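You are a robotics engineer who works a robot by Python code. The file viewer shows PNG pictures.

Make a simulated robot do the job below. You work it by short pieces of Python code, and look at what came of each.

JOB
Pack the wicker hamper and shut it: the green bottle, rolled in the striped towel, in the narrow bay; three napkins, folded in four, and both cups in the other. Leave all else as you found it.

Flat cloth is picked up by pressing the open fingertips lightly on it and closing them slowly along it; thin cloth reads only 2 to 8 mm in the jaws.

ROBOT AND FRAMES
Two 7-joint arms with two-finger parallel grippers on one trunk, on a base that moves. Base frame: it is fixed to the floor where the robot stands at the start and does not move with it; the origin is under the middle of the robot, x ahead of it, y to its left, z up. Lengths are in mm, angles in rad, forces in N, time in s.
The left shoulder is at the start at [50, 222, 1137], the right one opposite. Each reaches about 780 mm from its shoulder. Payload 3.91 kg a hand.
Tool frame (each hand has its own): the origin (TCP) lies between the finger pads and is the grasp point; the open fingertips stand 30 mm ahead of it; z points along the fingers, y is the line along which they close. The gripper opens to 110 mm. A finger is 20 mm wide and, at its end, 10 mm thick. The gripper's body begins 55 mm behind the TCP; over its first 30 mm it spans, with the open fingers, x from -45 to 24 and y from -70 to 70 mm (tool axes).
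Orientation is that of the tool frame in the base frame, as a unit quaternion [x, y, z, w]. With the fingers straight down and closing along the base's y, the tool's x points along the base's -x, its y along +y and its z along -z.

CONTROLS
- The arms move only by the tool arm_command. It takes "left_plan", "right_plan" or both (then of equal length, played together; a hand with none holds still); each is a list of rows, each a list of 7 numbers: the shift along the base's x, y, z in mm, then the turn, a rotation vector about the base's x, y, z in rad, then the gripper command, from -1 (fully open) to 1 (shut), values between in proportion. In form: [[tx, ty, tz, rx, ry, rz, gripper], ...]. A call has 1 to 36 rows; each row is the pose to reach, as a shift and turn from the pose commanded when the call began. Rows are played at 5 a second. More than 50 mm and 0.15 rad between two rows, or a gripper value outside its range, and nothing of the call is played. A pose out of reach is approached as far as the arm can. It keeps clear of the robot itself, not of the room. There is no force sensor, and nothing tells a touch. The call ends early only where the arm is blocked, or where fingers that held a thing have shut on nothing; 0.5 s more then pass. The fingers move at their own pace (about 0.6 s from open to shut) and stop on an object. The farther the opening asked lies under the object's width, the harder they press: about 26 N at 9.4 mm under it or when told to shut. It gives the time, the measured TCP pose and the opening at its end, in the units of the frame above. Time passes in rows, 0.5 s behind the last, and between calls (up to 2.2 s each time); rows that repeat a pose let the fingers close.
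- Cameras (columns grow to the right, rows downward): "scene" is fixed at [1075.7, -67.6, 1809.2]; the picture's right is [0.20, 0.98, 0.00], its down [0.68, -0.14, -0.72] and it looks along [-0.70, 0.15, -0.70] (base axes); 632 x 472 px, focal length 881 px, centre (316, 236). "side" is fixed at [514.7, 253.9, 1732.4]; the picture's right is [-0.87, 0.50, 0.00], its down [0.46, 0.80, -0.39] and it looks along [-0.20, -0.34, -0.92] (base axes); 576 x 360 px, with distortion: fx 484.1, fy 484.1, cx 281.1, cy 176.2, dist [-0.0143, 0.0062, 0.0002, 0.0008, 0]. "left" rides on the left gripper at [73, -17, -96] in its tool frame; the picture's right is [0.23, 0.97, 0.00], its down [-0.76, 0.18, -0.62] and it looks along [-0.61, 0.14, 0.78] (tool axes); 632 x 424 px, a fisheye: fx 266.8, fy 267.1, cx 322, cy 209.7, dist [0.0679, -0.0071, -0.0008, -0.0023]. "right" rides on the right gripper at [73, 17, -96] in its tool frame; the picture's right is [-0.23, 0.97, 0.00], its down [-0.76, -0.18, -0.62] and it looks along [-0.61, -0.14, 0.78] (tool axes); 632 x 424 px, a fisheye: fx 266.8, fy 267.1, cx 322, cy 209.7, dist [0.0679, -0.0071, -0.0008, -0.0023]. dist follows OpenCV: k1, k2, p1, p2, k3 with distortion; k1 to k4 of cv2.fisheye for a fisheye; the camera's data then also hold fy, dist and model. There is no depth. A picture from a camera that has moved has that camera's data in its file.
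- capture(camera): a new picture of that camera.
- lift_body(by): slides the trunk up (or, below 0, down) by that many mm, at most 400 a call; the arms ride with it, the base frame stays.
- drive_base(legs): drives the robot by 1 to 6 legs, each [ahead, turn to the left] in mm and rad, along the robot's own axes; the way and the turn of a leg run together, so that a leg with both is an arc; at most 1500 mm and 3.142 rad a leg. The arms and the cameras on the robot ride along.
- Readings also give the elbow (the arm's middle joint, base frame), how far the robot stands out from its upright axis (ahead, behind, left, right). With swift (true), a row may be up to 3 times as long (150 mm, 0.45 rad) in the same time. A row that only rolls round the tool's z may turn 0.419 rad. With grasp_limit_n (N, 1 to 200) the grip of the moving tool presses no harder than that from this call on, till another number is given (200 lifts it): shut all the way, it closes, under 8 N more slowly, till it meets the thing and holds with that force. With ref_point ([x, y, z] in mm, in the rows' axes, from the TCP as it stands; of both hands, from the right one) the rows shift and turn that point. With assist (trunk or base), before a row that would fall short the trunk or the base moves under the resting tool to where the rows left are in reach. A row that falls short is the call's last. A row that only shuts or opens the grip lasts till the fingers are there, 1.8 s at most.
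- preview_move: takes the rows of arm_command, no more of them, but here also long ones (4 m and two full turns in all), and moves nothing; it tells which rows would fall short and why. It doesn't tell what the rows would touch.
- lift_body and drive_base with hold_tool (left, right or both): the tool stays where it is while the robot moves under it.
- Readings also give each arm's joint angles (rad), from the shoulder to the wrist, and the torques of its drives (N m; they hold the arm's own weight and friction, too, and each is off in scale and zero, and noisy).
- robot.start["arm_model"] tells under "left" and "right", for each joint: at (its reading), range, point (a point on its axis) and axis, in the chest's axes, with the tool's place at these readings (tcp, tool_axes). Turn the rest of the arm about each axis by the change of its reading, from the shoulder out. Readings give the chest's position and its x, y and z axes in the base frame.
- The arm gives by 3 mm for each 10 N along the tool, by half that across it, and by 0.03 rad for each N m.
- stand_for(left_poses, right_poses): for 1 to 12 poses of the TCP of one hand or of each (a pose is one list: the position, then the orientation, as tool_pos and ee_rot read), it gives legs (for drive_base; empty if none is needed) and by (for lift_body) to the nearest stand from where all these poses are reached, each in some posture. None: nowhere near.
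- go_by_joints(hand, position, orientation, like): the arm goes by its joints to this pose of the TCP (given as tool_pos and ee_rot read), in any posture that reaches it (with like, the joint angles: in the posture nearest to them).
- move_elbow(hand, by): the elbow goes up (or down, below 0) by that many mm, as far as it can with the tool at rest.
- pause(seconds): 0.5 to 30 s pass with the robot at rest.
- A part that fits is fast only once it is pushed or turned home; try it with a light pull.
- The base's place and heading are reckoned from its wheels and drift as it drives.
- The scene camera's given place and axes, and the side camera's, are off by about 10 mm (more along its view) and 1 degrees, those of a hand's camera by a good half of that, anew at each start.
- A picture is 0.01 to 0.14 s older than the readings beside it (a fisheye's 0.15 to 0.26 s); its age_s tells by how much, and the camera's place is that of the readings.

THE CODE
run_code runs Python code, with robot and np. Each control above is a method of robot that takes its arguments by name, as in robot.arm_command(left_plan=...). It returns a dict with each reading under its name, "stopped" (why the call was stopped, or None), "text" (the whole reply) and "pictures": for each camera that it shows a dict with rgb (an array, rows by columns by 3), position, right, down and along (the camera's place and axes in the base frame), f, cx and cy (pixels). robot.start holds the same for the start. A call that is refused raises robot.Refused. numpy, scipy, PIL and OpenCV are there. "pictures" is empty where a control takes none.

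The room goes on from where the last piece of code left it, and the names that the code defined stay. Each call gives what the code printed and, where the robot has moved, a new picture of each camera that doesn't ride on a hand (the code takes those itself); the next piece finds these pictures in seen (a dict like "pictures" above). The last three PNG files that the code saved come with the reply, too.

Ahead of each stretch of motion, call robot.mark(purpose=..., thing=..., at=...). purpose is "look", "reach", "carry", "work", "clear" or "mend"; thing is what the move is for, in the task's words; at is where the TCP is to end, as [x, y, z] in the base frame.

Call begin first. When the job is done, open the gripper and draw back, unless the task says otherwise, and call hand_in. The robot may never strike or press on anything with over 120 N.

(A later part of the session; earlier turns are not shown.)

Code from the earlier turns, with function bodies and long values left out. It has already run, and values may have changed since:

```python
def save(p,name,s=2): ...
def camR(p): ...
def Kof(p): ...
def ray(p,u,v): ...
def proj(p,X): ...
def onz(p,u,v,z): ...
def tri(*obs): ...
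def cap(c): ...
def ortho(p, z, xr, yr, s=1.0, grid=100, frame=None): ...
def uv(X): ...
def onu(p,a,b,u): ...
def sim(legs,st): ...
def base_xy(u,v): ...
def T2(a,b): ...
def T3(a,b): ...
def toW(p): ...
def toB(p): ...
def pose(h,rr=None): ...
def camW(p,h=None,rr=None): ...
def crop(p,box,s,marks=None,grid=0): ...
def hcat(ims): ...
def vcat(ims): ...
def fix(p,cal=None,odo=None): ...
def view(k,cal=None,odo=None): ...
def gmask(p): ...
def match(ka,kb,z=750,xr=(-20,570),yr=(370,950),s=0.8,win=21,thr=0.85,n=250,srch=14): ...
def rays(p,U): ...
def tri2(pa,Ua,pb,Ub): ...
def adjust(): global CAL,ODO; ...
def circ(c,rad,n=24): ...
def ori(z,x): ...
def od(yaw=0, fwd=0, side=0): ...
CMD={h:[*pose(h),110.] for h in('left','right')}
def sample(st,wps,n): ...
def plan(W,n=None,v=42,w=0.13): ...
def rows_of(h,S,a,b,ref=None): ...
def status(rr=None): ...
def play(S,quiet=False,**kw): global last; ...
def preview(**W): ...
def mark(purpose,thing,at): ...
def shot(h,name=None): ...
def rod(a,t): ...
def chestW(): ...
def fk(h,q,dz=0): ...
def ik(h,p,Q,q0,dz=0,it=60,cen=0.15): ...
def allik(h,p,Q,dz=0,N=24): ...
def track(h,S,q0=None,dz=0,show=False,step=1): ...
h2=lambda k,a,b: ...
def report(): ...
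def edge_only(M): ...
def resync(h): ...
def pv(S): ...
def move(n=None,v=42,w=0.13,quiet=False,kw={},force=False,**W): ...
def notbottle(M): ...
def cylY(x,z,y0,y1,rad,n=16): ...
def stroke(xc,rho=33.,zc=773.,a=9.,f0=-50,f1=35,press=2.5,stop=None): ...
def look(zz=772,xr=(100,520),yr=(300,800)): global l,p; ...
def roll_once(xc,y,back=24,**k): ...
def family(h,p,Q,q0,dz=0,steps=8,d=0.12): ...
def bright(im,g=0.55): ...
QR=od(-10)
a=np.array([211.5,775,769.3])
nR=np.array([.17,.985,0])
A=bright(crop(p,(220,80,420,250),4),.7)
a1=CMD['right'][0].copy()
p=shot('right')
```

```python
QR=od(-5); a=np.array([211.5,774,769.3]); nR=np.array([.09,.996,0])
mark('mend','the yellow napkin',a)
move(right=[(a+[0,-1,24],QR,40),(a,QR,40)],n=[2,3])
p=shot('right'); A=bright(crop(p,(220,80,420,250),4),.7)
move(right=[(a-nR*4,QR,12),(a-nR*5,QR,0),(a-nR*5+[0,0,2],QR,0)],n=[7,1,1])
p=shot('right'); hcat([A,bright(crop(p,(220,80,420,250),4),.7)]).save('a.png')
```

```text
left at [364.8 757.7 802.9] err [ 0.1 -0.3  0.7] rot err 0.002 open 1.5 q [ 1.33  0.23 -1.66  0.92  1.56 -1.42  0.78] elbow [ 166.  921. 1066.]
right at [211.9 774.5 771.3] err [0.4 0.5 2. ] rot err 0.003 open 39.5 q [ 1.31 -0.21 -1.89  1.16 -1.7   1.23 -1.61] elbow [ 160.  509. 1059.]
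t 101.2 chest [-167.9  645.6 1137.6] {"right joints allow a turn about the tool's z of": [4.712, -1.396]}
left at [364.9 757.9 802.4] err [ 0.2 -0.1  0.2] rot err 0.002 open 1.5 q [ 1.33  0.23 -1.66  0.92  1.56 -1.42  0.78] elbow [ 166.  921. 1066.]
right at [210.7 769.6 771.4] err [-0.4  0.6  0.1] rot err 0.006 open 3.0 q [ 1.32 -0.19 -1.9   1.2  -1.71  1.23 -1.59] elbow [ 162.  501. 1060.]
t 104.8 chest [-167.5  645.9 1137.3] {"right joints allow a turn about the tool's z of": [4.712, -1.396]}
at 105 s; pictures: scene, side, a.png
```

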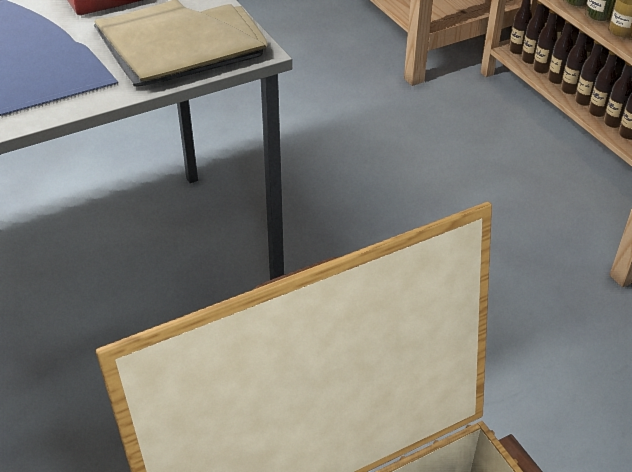

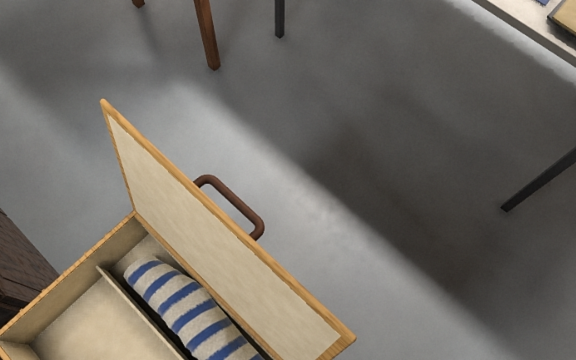

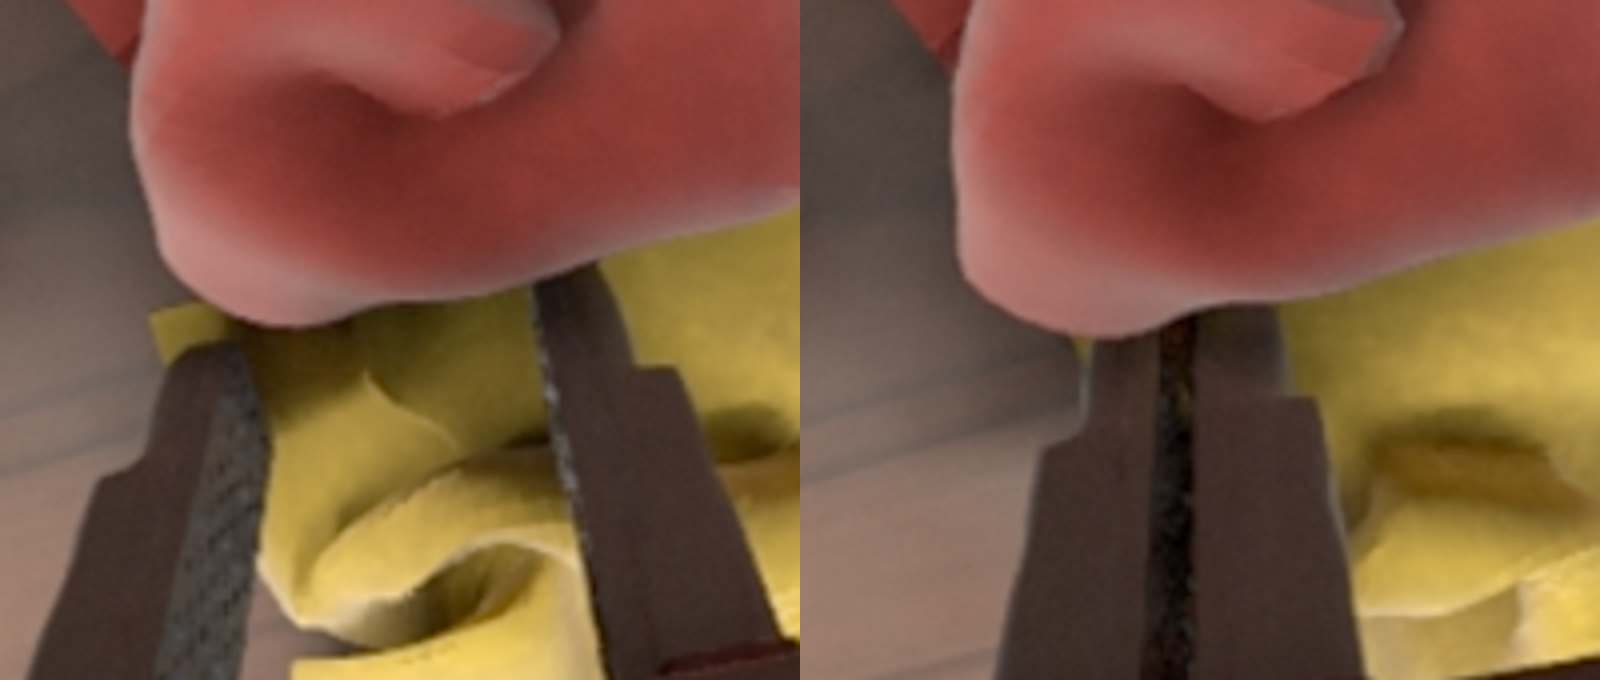

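```python
mark('carry','the yellow napkin',[150,545,1085])
Q=od(-90)
move(right=[([205,766,890],od(-5),0),([195,735,1050],od(-15),0),([170,600,1085],od(-60),0),([150,450,1085],Q,0)],
     left=[([380,758,890],od(0,-4),0),([375,780,1050],od(-15),0),([262,762,1085],od(-60),0),([150,640,1085],Q,0)],n=[4,5,6,5])
p=shot('right'); l=shot('left')
vcat([crop(l,(0,0,632,300),2),crop(p,(0,0,632,300),2)]).save('a.png')
```

```text
left at [ 150.   639.9 1085. ] err [-0.  -0.1  0. ] rot err 0.006 open 1.5 q [ 1.82  0.24 -1.35  1.87  1.9  -1.75  0.11] elbow [ 163.  923. 1216.]
right at [ 149.1  450.8 1083.9] err [-0.9  0.8 -1.1] rot err 0.005 open 3.0 q [ 1.96  0.99 -1.48  2.21 -1.14  1.78 -0.3 ] elbow [  52.  187. 1208.]
t 109.5 chest [-167.3  646.3 1138.1] {"left joints allow a turn about the tool's z of": [3.142, -3.491], "right joints allow a turn about the tool's z of": [3.665, -2.793]}
at 110 s; pictures: scene, side, a.png
```

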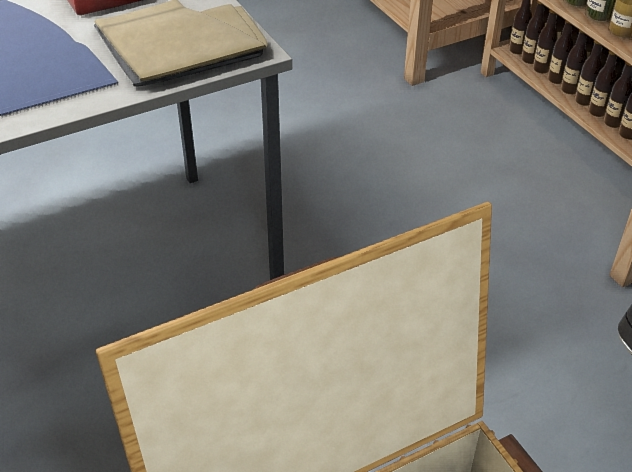

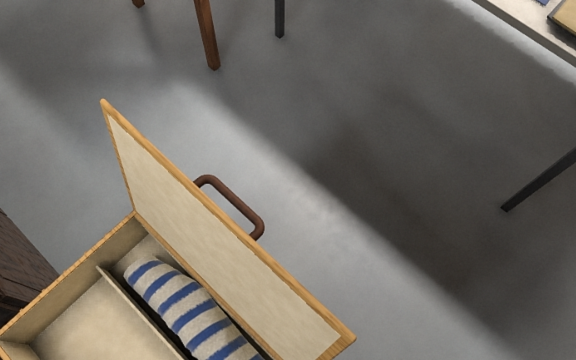

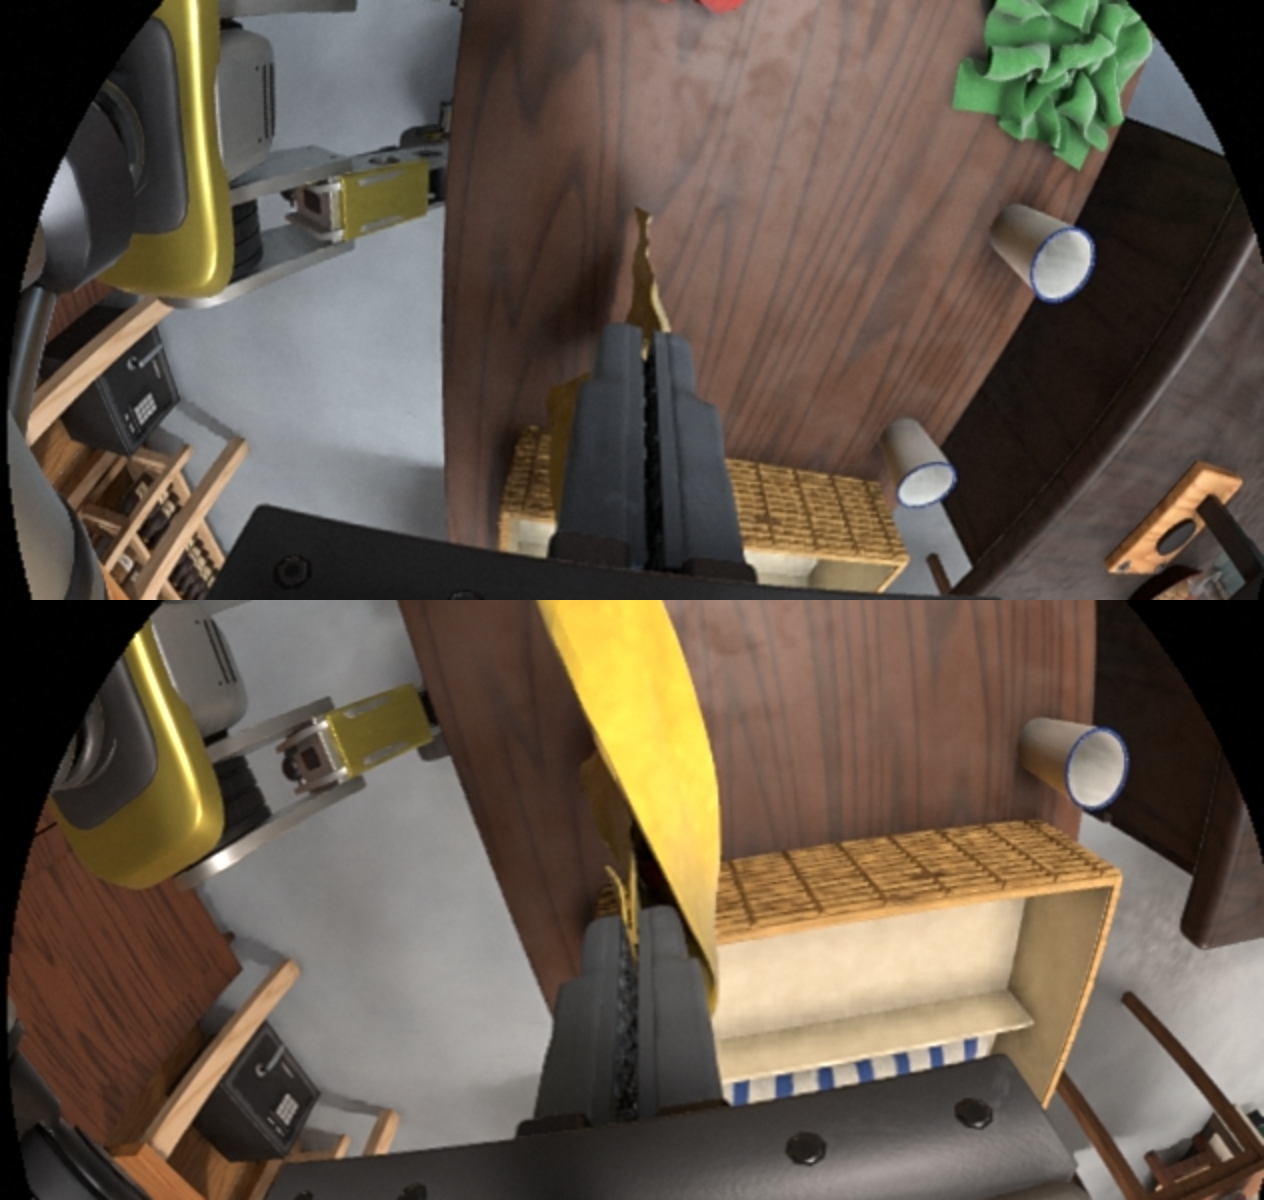

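```python
def ony(p,u,v,y): d=ray(p,u,v); return p['position']+d*(y-p['position'][1])/d[1]
for y in(635,645,655): print(ony(l,321.3,104.3,y))
for y in(425,435,445): print(ony(p,292,80,y))
print(tri((l,293,186.5),(p,292,80)), tri((l,275,193),(p,292,80)))
hcat([bright(crop(l,(250,80,390,290),4,None,10),.6),bright(crop(p,(250,0,390,220),4,None,10),.6)]).save('a.png')
```

```text
[152.624 635.    897.786]
[150.191 645.    933.338]
[147.759 655.    968.89 ]
[ 82.343 425.    591.893]
[ 90.667 435.    651.343]
[ 98.992 445.    710.793]
(array([129.295, 469.255, 824.675]), array([14.976, 14.976])) (array([116.914, 466.382, 837.745]), array([0.147, 0.147]))
at 110 s; pictures: a.png
```

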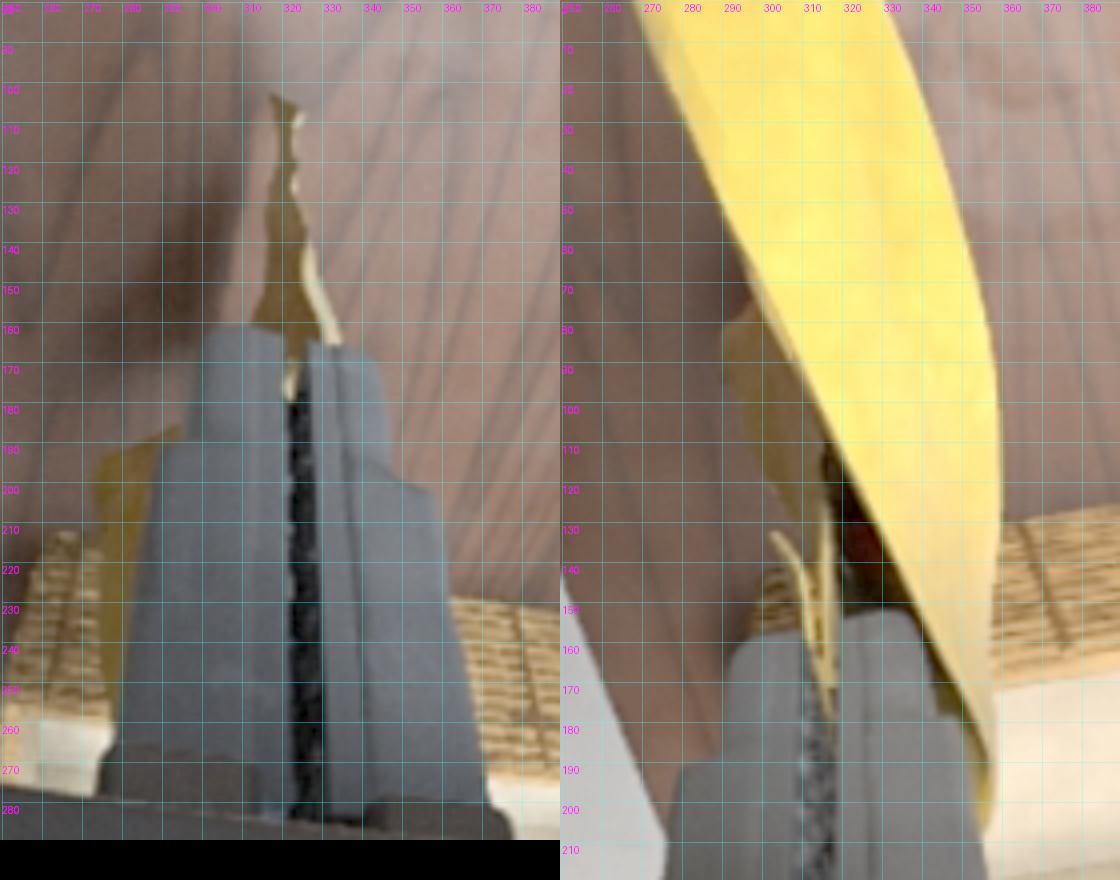

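```python
move(right=[([120,428,1040],Q,0)],left=[([120,656,1040],Q,0)],n=[4])
p=shot('right'); l=shot('left')
hcat([bright(crop(l,(220,0,420,290),4,None,10),.6),bright(crop(p,(220,0,420,290),4,None,10),.6)]).save('a.png')
```

```text
left at [ 120.8  655.3 1040.4] err [ 0.8 -0.7  0.4] rot err 0.002 open 1.5 q [ 1.77  0.3  -1.42  2.07  1.84 -1.66  0.22] elbow [ 164.  940. 1198.]
right at [ 119.4  429.1 1038.9] err [-0.6  1.1 -1.1] rot err 0.001 open 3.0 q [ 1.88  1.15 -1.5   2.39 -1.23  1.71 -0.29] elbow [  20.  162. 1182.]
t 112.5 chest [-167.4  645.9 1137.6] {"left joints allow a turn about the tool's z of": [3.142, -3.491], "right joints allow a turn about the tool's z of": [3.316, -2.618]}
at 113 s; pictures: scene, side, a.png
```

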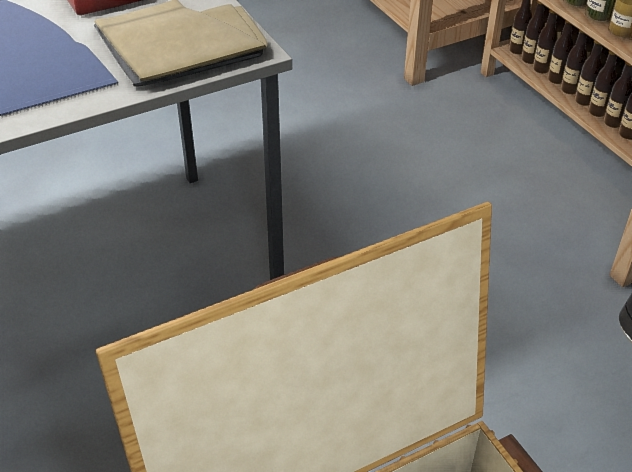

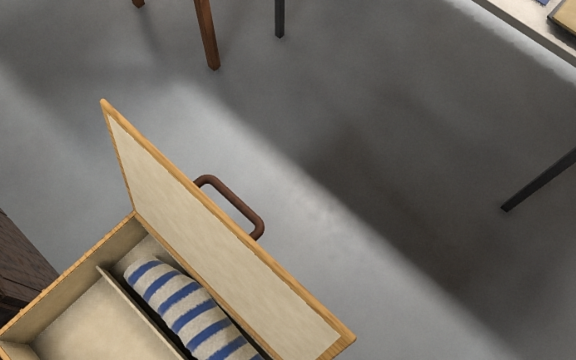

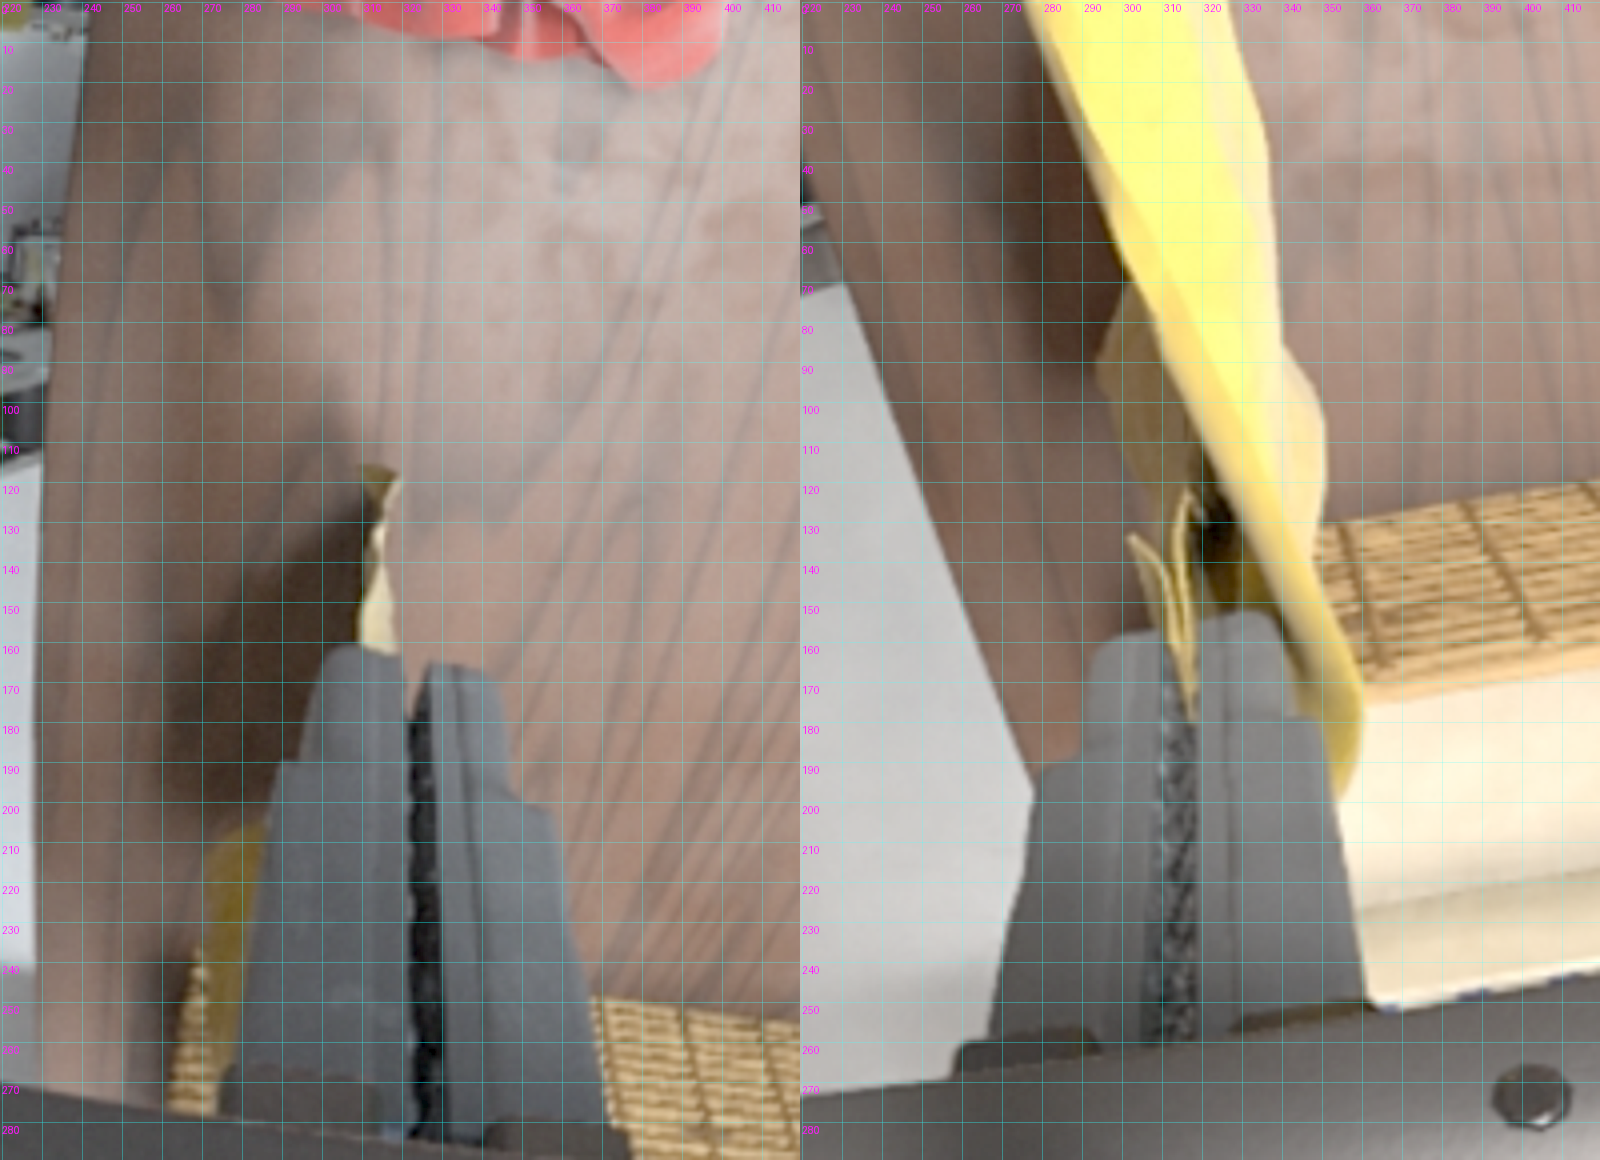

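```python
mark('carry','the yellow napkin',[300,570,1035])
Q=od(15)
move(right=[([300,456,1035],Q,0)],left=[([300,684,1035],Q,0)],w=0.12)
p=shot('right'); l=shot('left')
vcat([bright(crop(l,(0,0,632,300),2),.8),bright(crop(p,(0,0,632,300),2),.8)]).save('a.png')
```

```text
left at [ 300.6  683.8 1034.6] err [ 0.6 -0.2 -0.4] rot err 0.002 open 1.5 q [ 1.8   0.29 -1.61  1.44  1.79 -1.62  1.4 ] elbow [ 163.  937. 1204.]
right at [ 299.4  456.4 1034.5] err [-0.6  0.4 -0.5] rot err 0.004 open 3.0 q [ 1.73  0.74 -1.5   1.66 -1.44  1.73 -2.47] elbow [ 116.  239. 1175.]
t 117.2 chest [-167.4  645.9 1137.9] {"left joints allow a turn about the tool's z of": [4.363, -1.571], "right joints allow a turn about the tool's z of": [5.76, -0.524]}
at 118 s; pictures: scene, side, a.png
```

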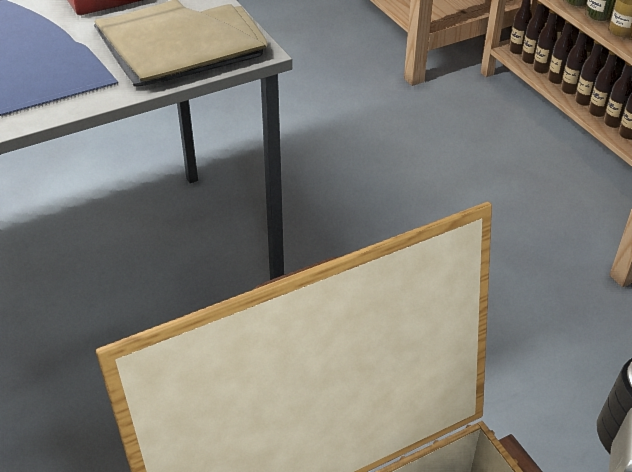

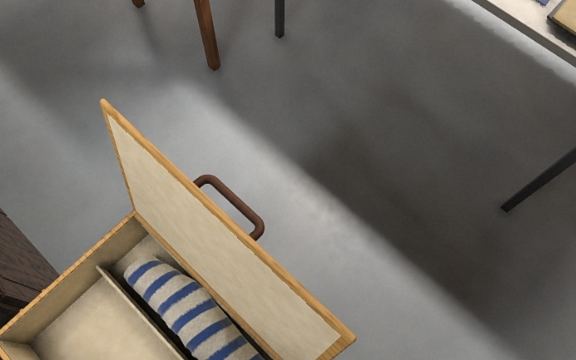

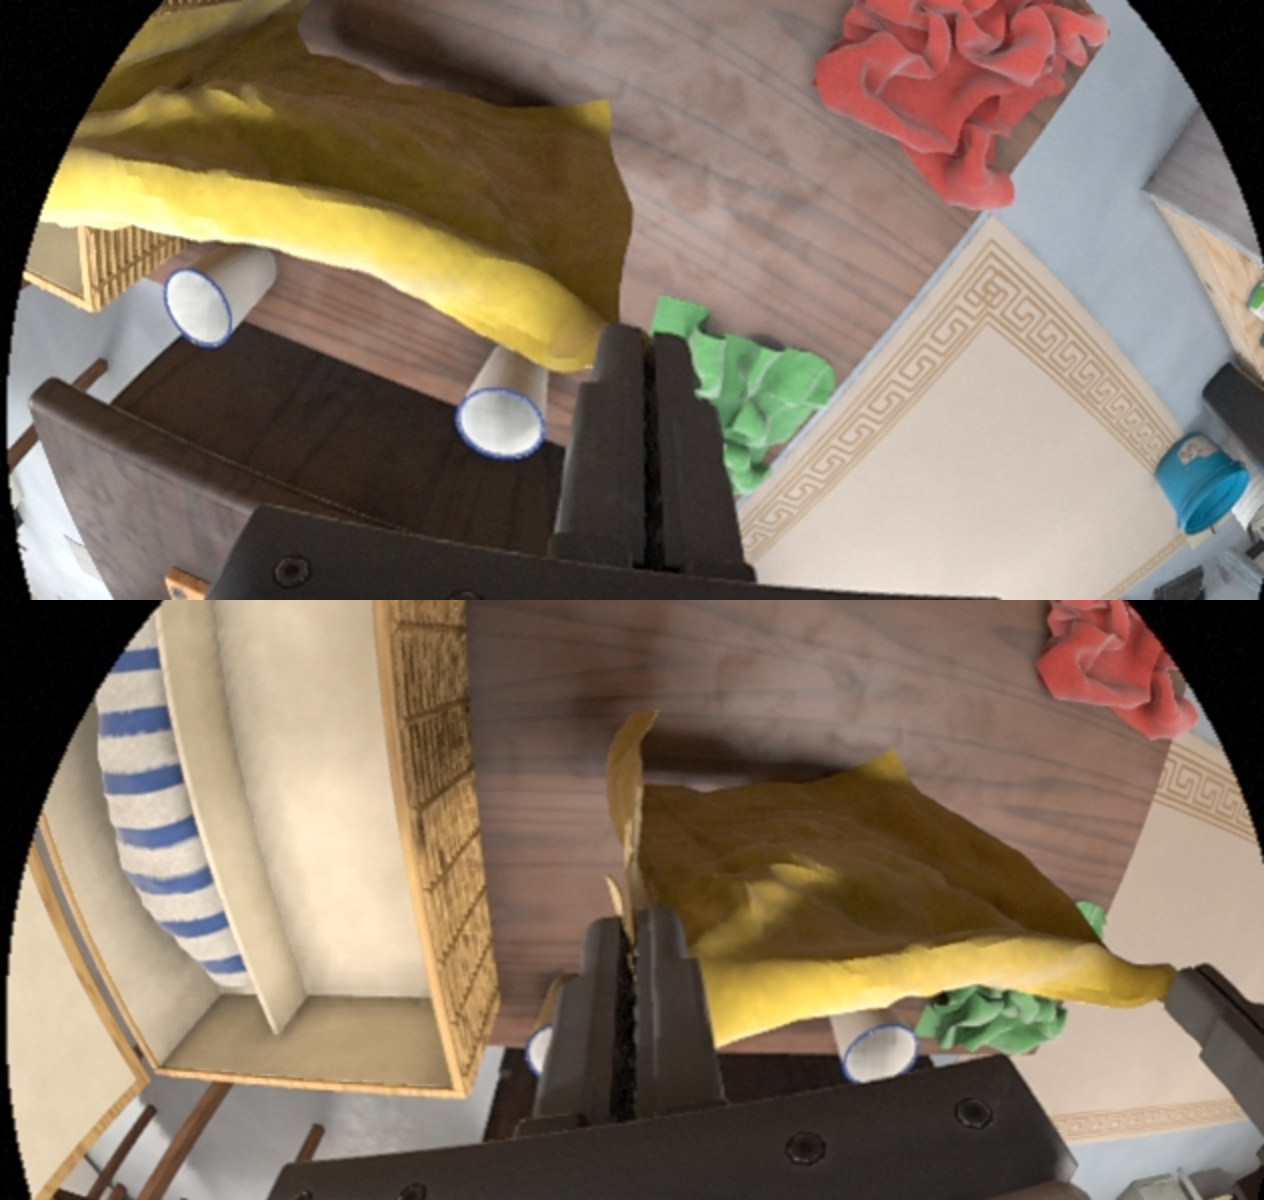

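```python
def T(a,b): return tri((l,a[0]/2-.25,a[1]/2-.25),(p,b[0]/2-.25,b[1]/2-.25))
print('left bottom',T((609,100),(895,150)))
for z in(760,770,780,790): print(z,onz(p,329,55,z),onz(p,322,93,z),onz(l,152,26,z))
hcat([bright(crop(l,(20,0,330,200),3,None,20),.6),bright(crop(p,(280,30,600,230),3,None,20),.6)]).save('a.png')
```

```text
left bottom (array([272.181, 645.111, 742.719]), array([0.223, 0.223]))
760 [261.769 468.282 760.   ] [314.404 461.428 760.   ] [317.067 435.683 760.   ]
770 [260.772 467.894 770.   ] [311.999 461.223 770.   ] [314.745 441.481 770.   ]
780 [259.775 467.505 780.   ] [309.593 461.018 780.   ] [312.423 447.278 780.   ]
790 [258.778 467.116 790.   ] [307.187 460.812 790.   ] [310.101 453.076 790.   ]
at 118 s; pictures: a.png
```

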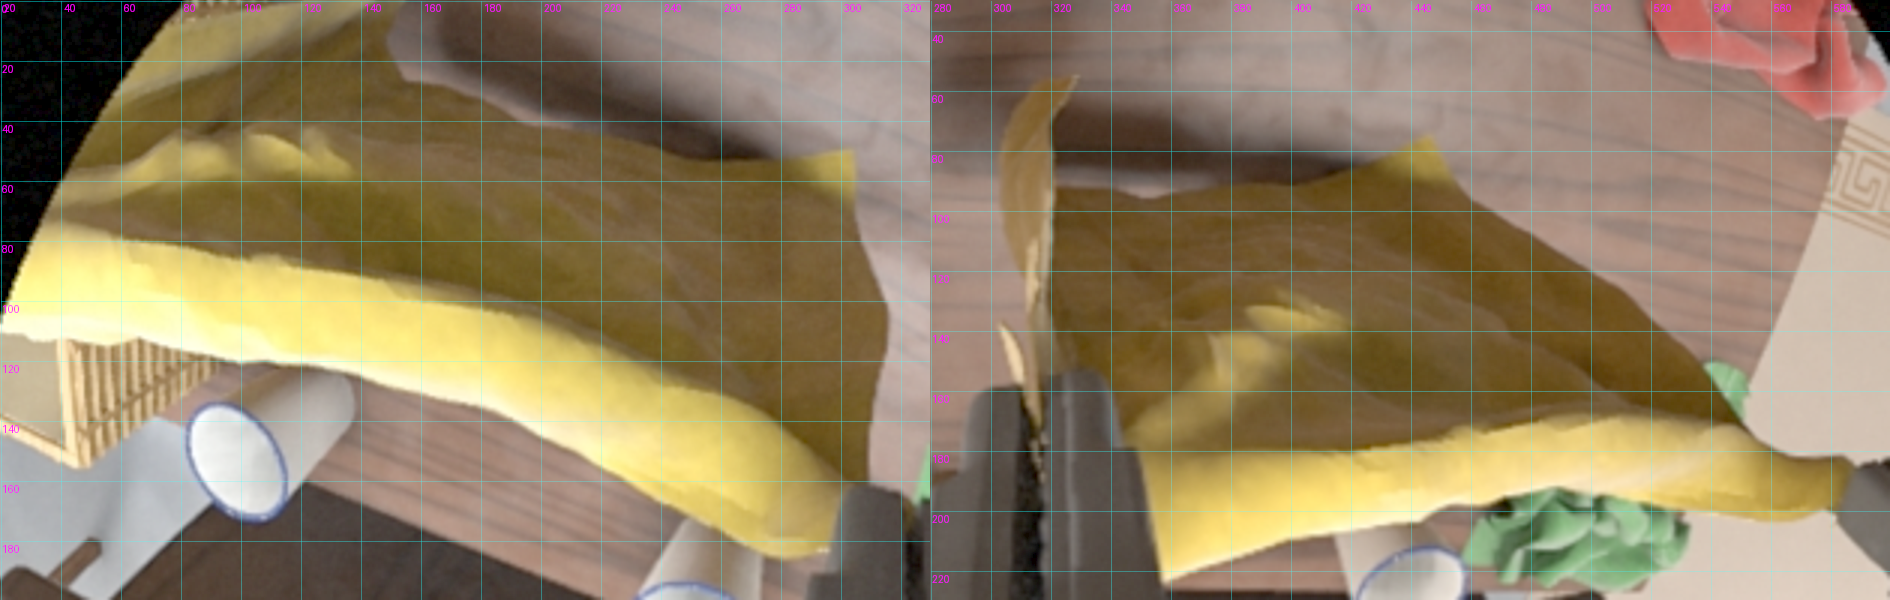

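```python
move(right=[([295,446,1016],od(42),0)],left=[([295,694,1051],od(48),0)],w=0.11)
p=shot('right'); l=shot('left')
vcat([bright(crop(l,(0,0,632,300),2),.7),bright(crop(p,(0,0,632,300),2),.7)]).save('a.png')
```

```text
left at [ 295.7  693.8 1050.8] err [ 0.7 -0.2 -0.2] rot err 0.005 open 1.5 q [ 1.87  0.32 -1.64  1.47  1.85 -1.62  1.97] elbow [ 156.  946. 1220.]
right at [ 294.7  446.1 1015.1] err [-0.3  0.1 -0.9] rot err 0.004 open 3.0 q [ 1.68  0.79 -1.49  1.7  -1.47  1.71 -2.94] elbow [ 109.  229. 1162.]
t 119.5 chest [-167.4  645.9 1136.9] {"left joints allow a turn about the tool's z of": [4.887, -1.047], "right joints allow a turn about the tool's z of": [5.934, 0.0]}
at 120 s; pictures: scene, side, a.png
```

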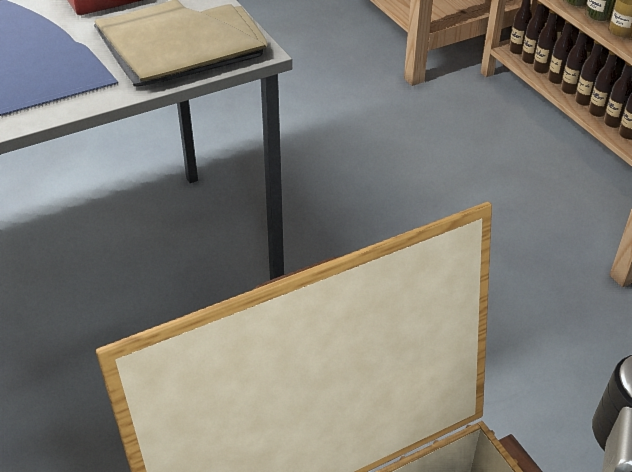

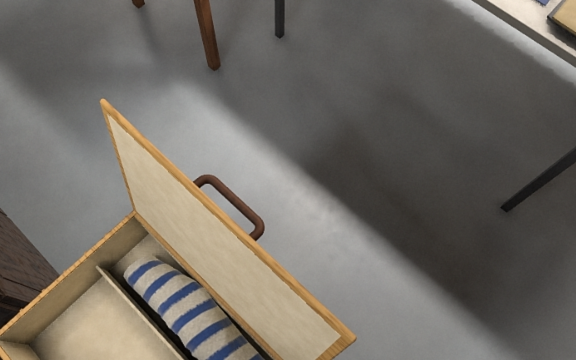

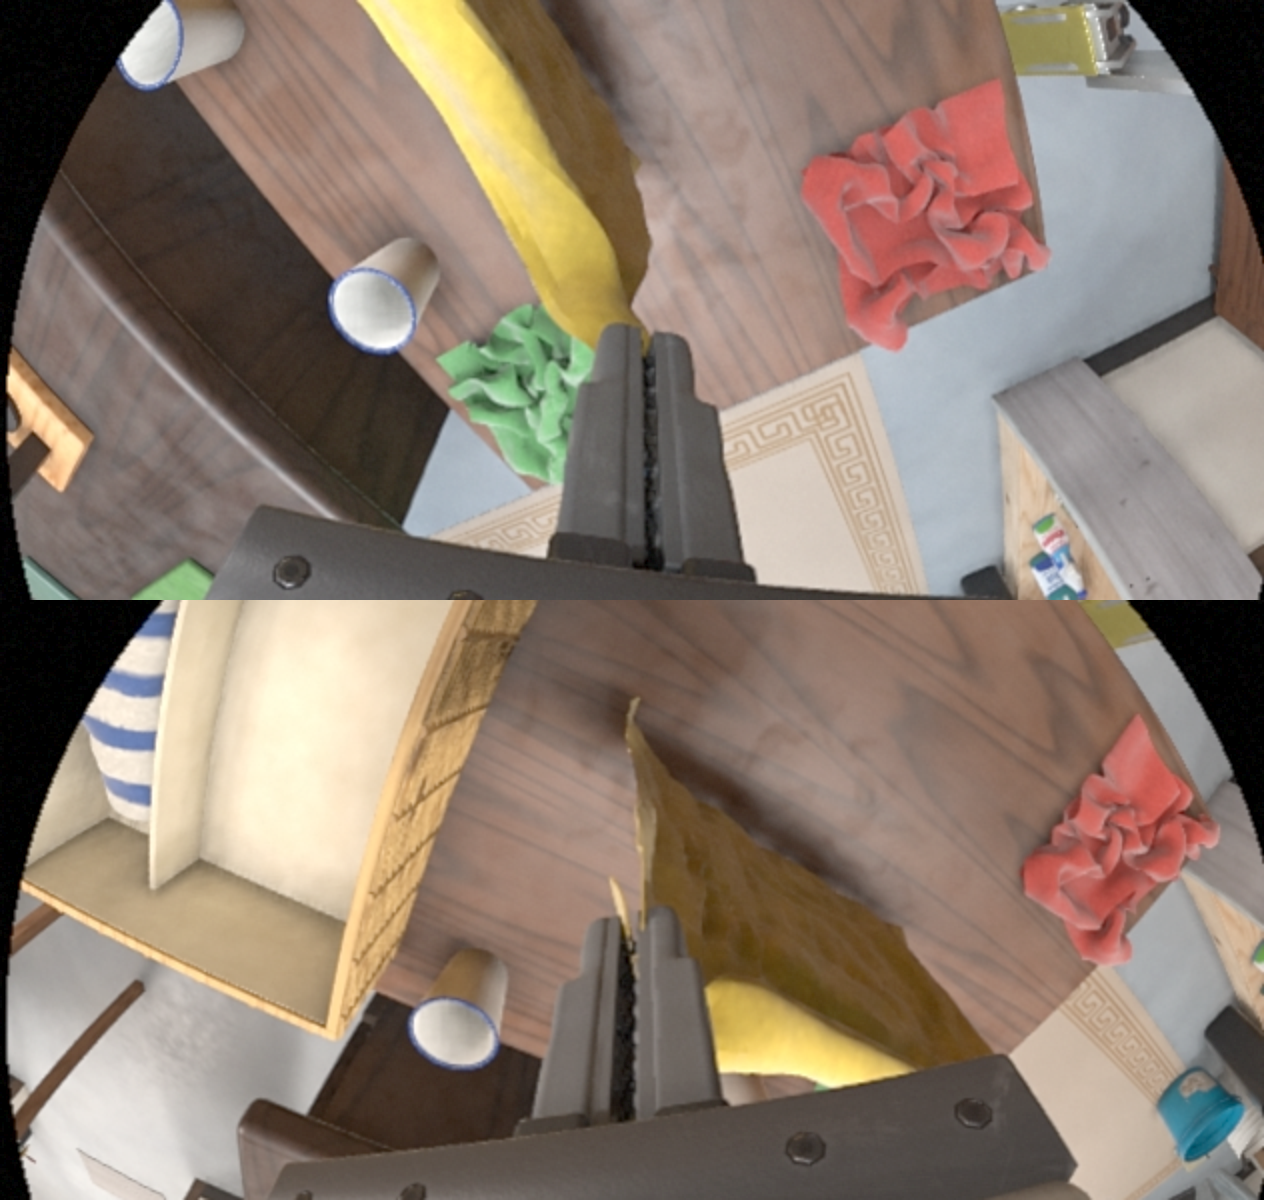

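```python
path=[(268,1026,0),(205,985,15),(130,895,30),(72,822,55)]
Lw=[([x,694,z],od(48),0) for x,z,b in path]
Rw=[([x+35*np.sin(np.radians(b)),446,z-35*np.cos(np.radians(b))],od(y),0) for (x,z,b),y in zip(path,(44,50,58,64))]
mark('work','the yellow napkin',[85,570,812])
S=plan({'left':Lw,'right':Rw},[2,3,4,4]); print(pv(S),track('left',S)[:2],track('right',S)[:2])
move(left=Lw,right=Rw,n=[2,3,4,4])
p=shot('right'); l=shot('left')
vcat([bright(crop(l,(0,0,632,300),2),.8),bright(crop(p,(0,0,632,300),2),.8)]).save('a.png')
hcat([ortho(q,742,(0,420),(380,780),2,25) for q in(l,p)]).save('c.png')
```

```text
every row is in reach (np.float64(0.0), np.float64(0.19)) (np.float64(0.0), np.float64(0.07))
left at [ 71.8 693.9 822.1] err [-0.2 -0.1  0.1] rot err 0.002 open 1.5 q [ 1.49  0.33 -2.02  2.25  1.21 -1.26  2.83] elbow [ 166.  949. 1106.]
right at [ 99.8 446.5 801.8] err [-0.8  0.5 -0.1] rot err 0.003 open 3.0 q [ 1.23  1.05 -1.85  2.36 -2.11  1.3  -2.84] elbow [  40.  177. 1077.]
t 123.5 chest [-167.4  645.9 1137.4] {"left joints allow a turn about the tool's z of": [6.109, -0.524], "right joints allow a turn about the tool's z of": [6.283, -0.175]}
at 123 s; pictures: scene, side, a.png, c.png
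```

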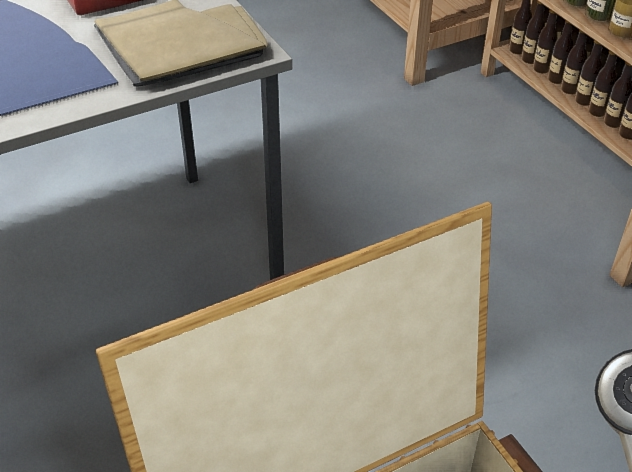

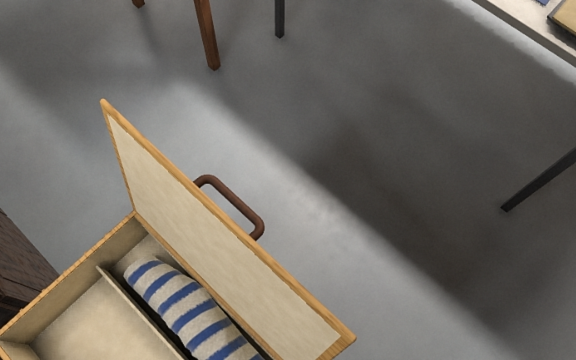

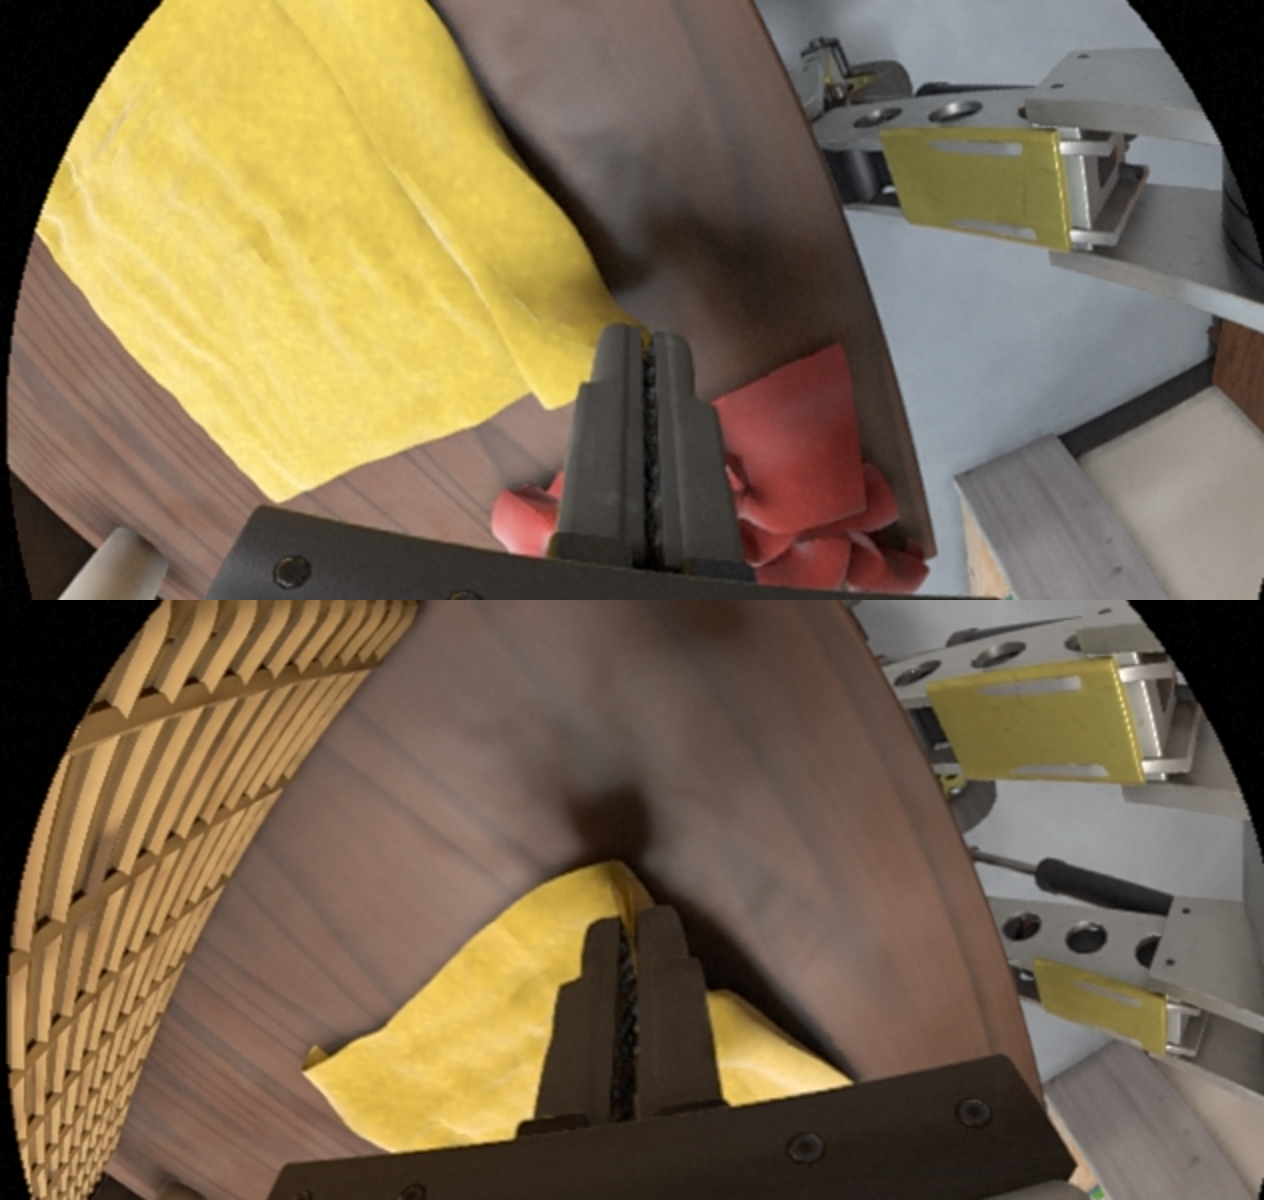

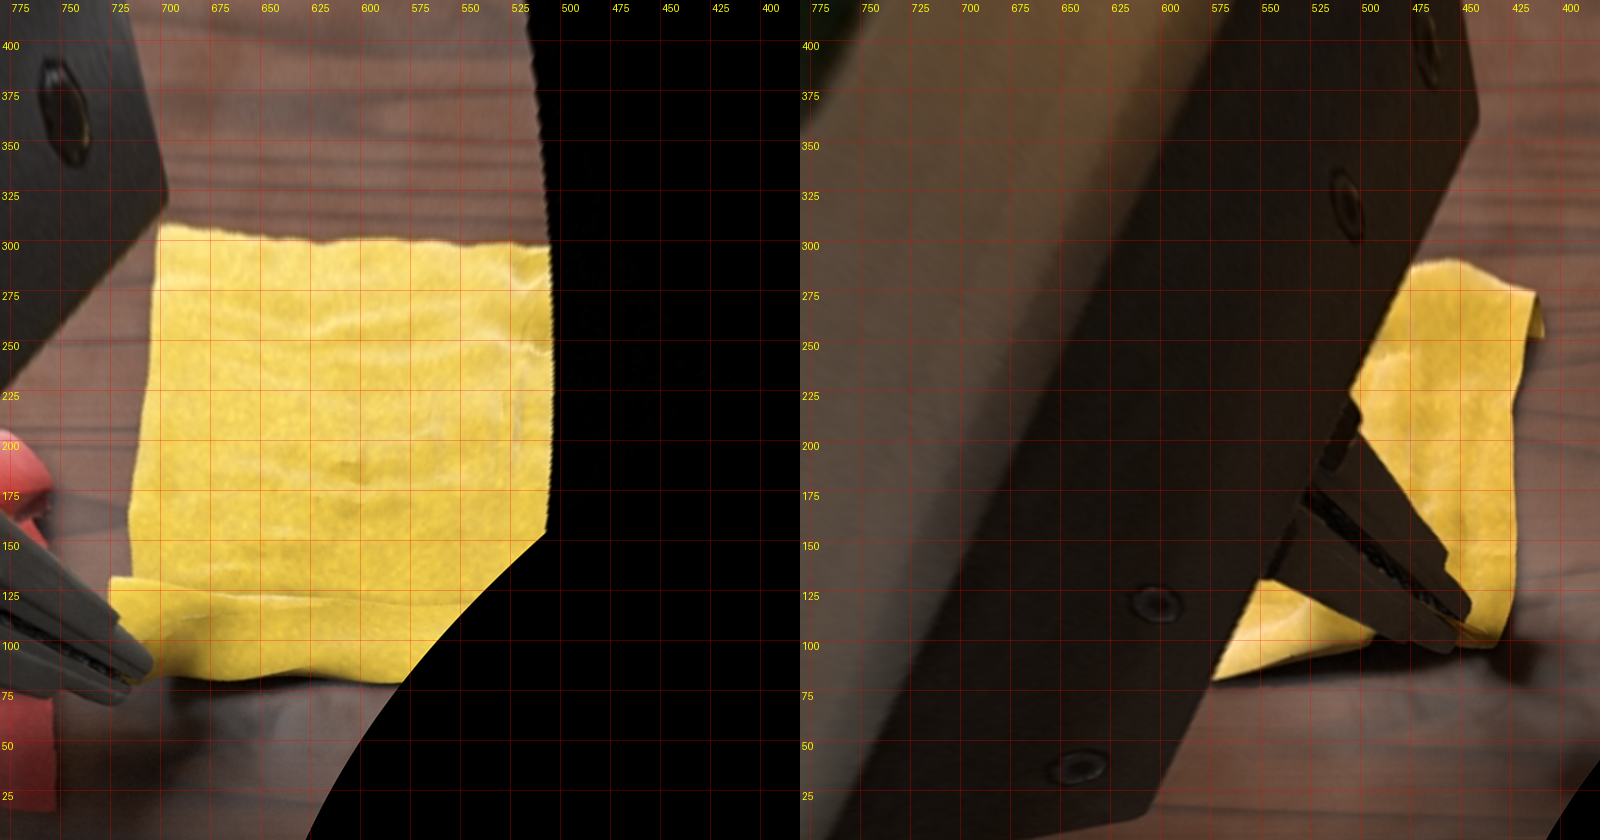

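```python
move(left=[([27,697,806],od(36),0)],right=[([57,445,795],od(66),0)],n=[5])
p=shot('right'); l=shot('left')
vcat([bright(crop(l,(0,0,632,300),2),.8),bright(crop(p,(0,0,632,300),2),.8)]).save('a.png')
hcat([ortho(q,742,(-20,340),(380,780),2,25) for q in(l,p)]).save('c.png')
```

```text
left at [ 27.5 696.8 806.3] err [ 0.5 -0.2  0.3] rot err 0.002 open 1.5 q [ 1.4   0.28 -2.06  2.34  1.06 -1.32  2.78] elbow [ 165.  937. 1077.]
right at [ 56.1 445.  794.2] err [-0.9 -0.  -0.8] rot err 0.005 open 3.0 q [ 1.16  1.09 -1.91  2.47 -2.26  1.31 -2.78] elbow [  25.  170. 1069.]
t 125.0 chest [-167.4  645.9 1136.9] {"left joints allow a turn about the tool's z of": [0.349, -0.698], "right joints allow a turn about the tool's z of": [6.283, -0.524]}
at 125 s; pictures: scene, side, a.png, c.png
```

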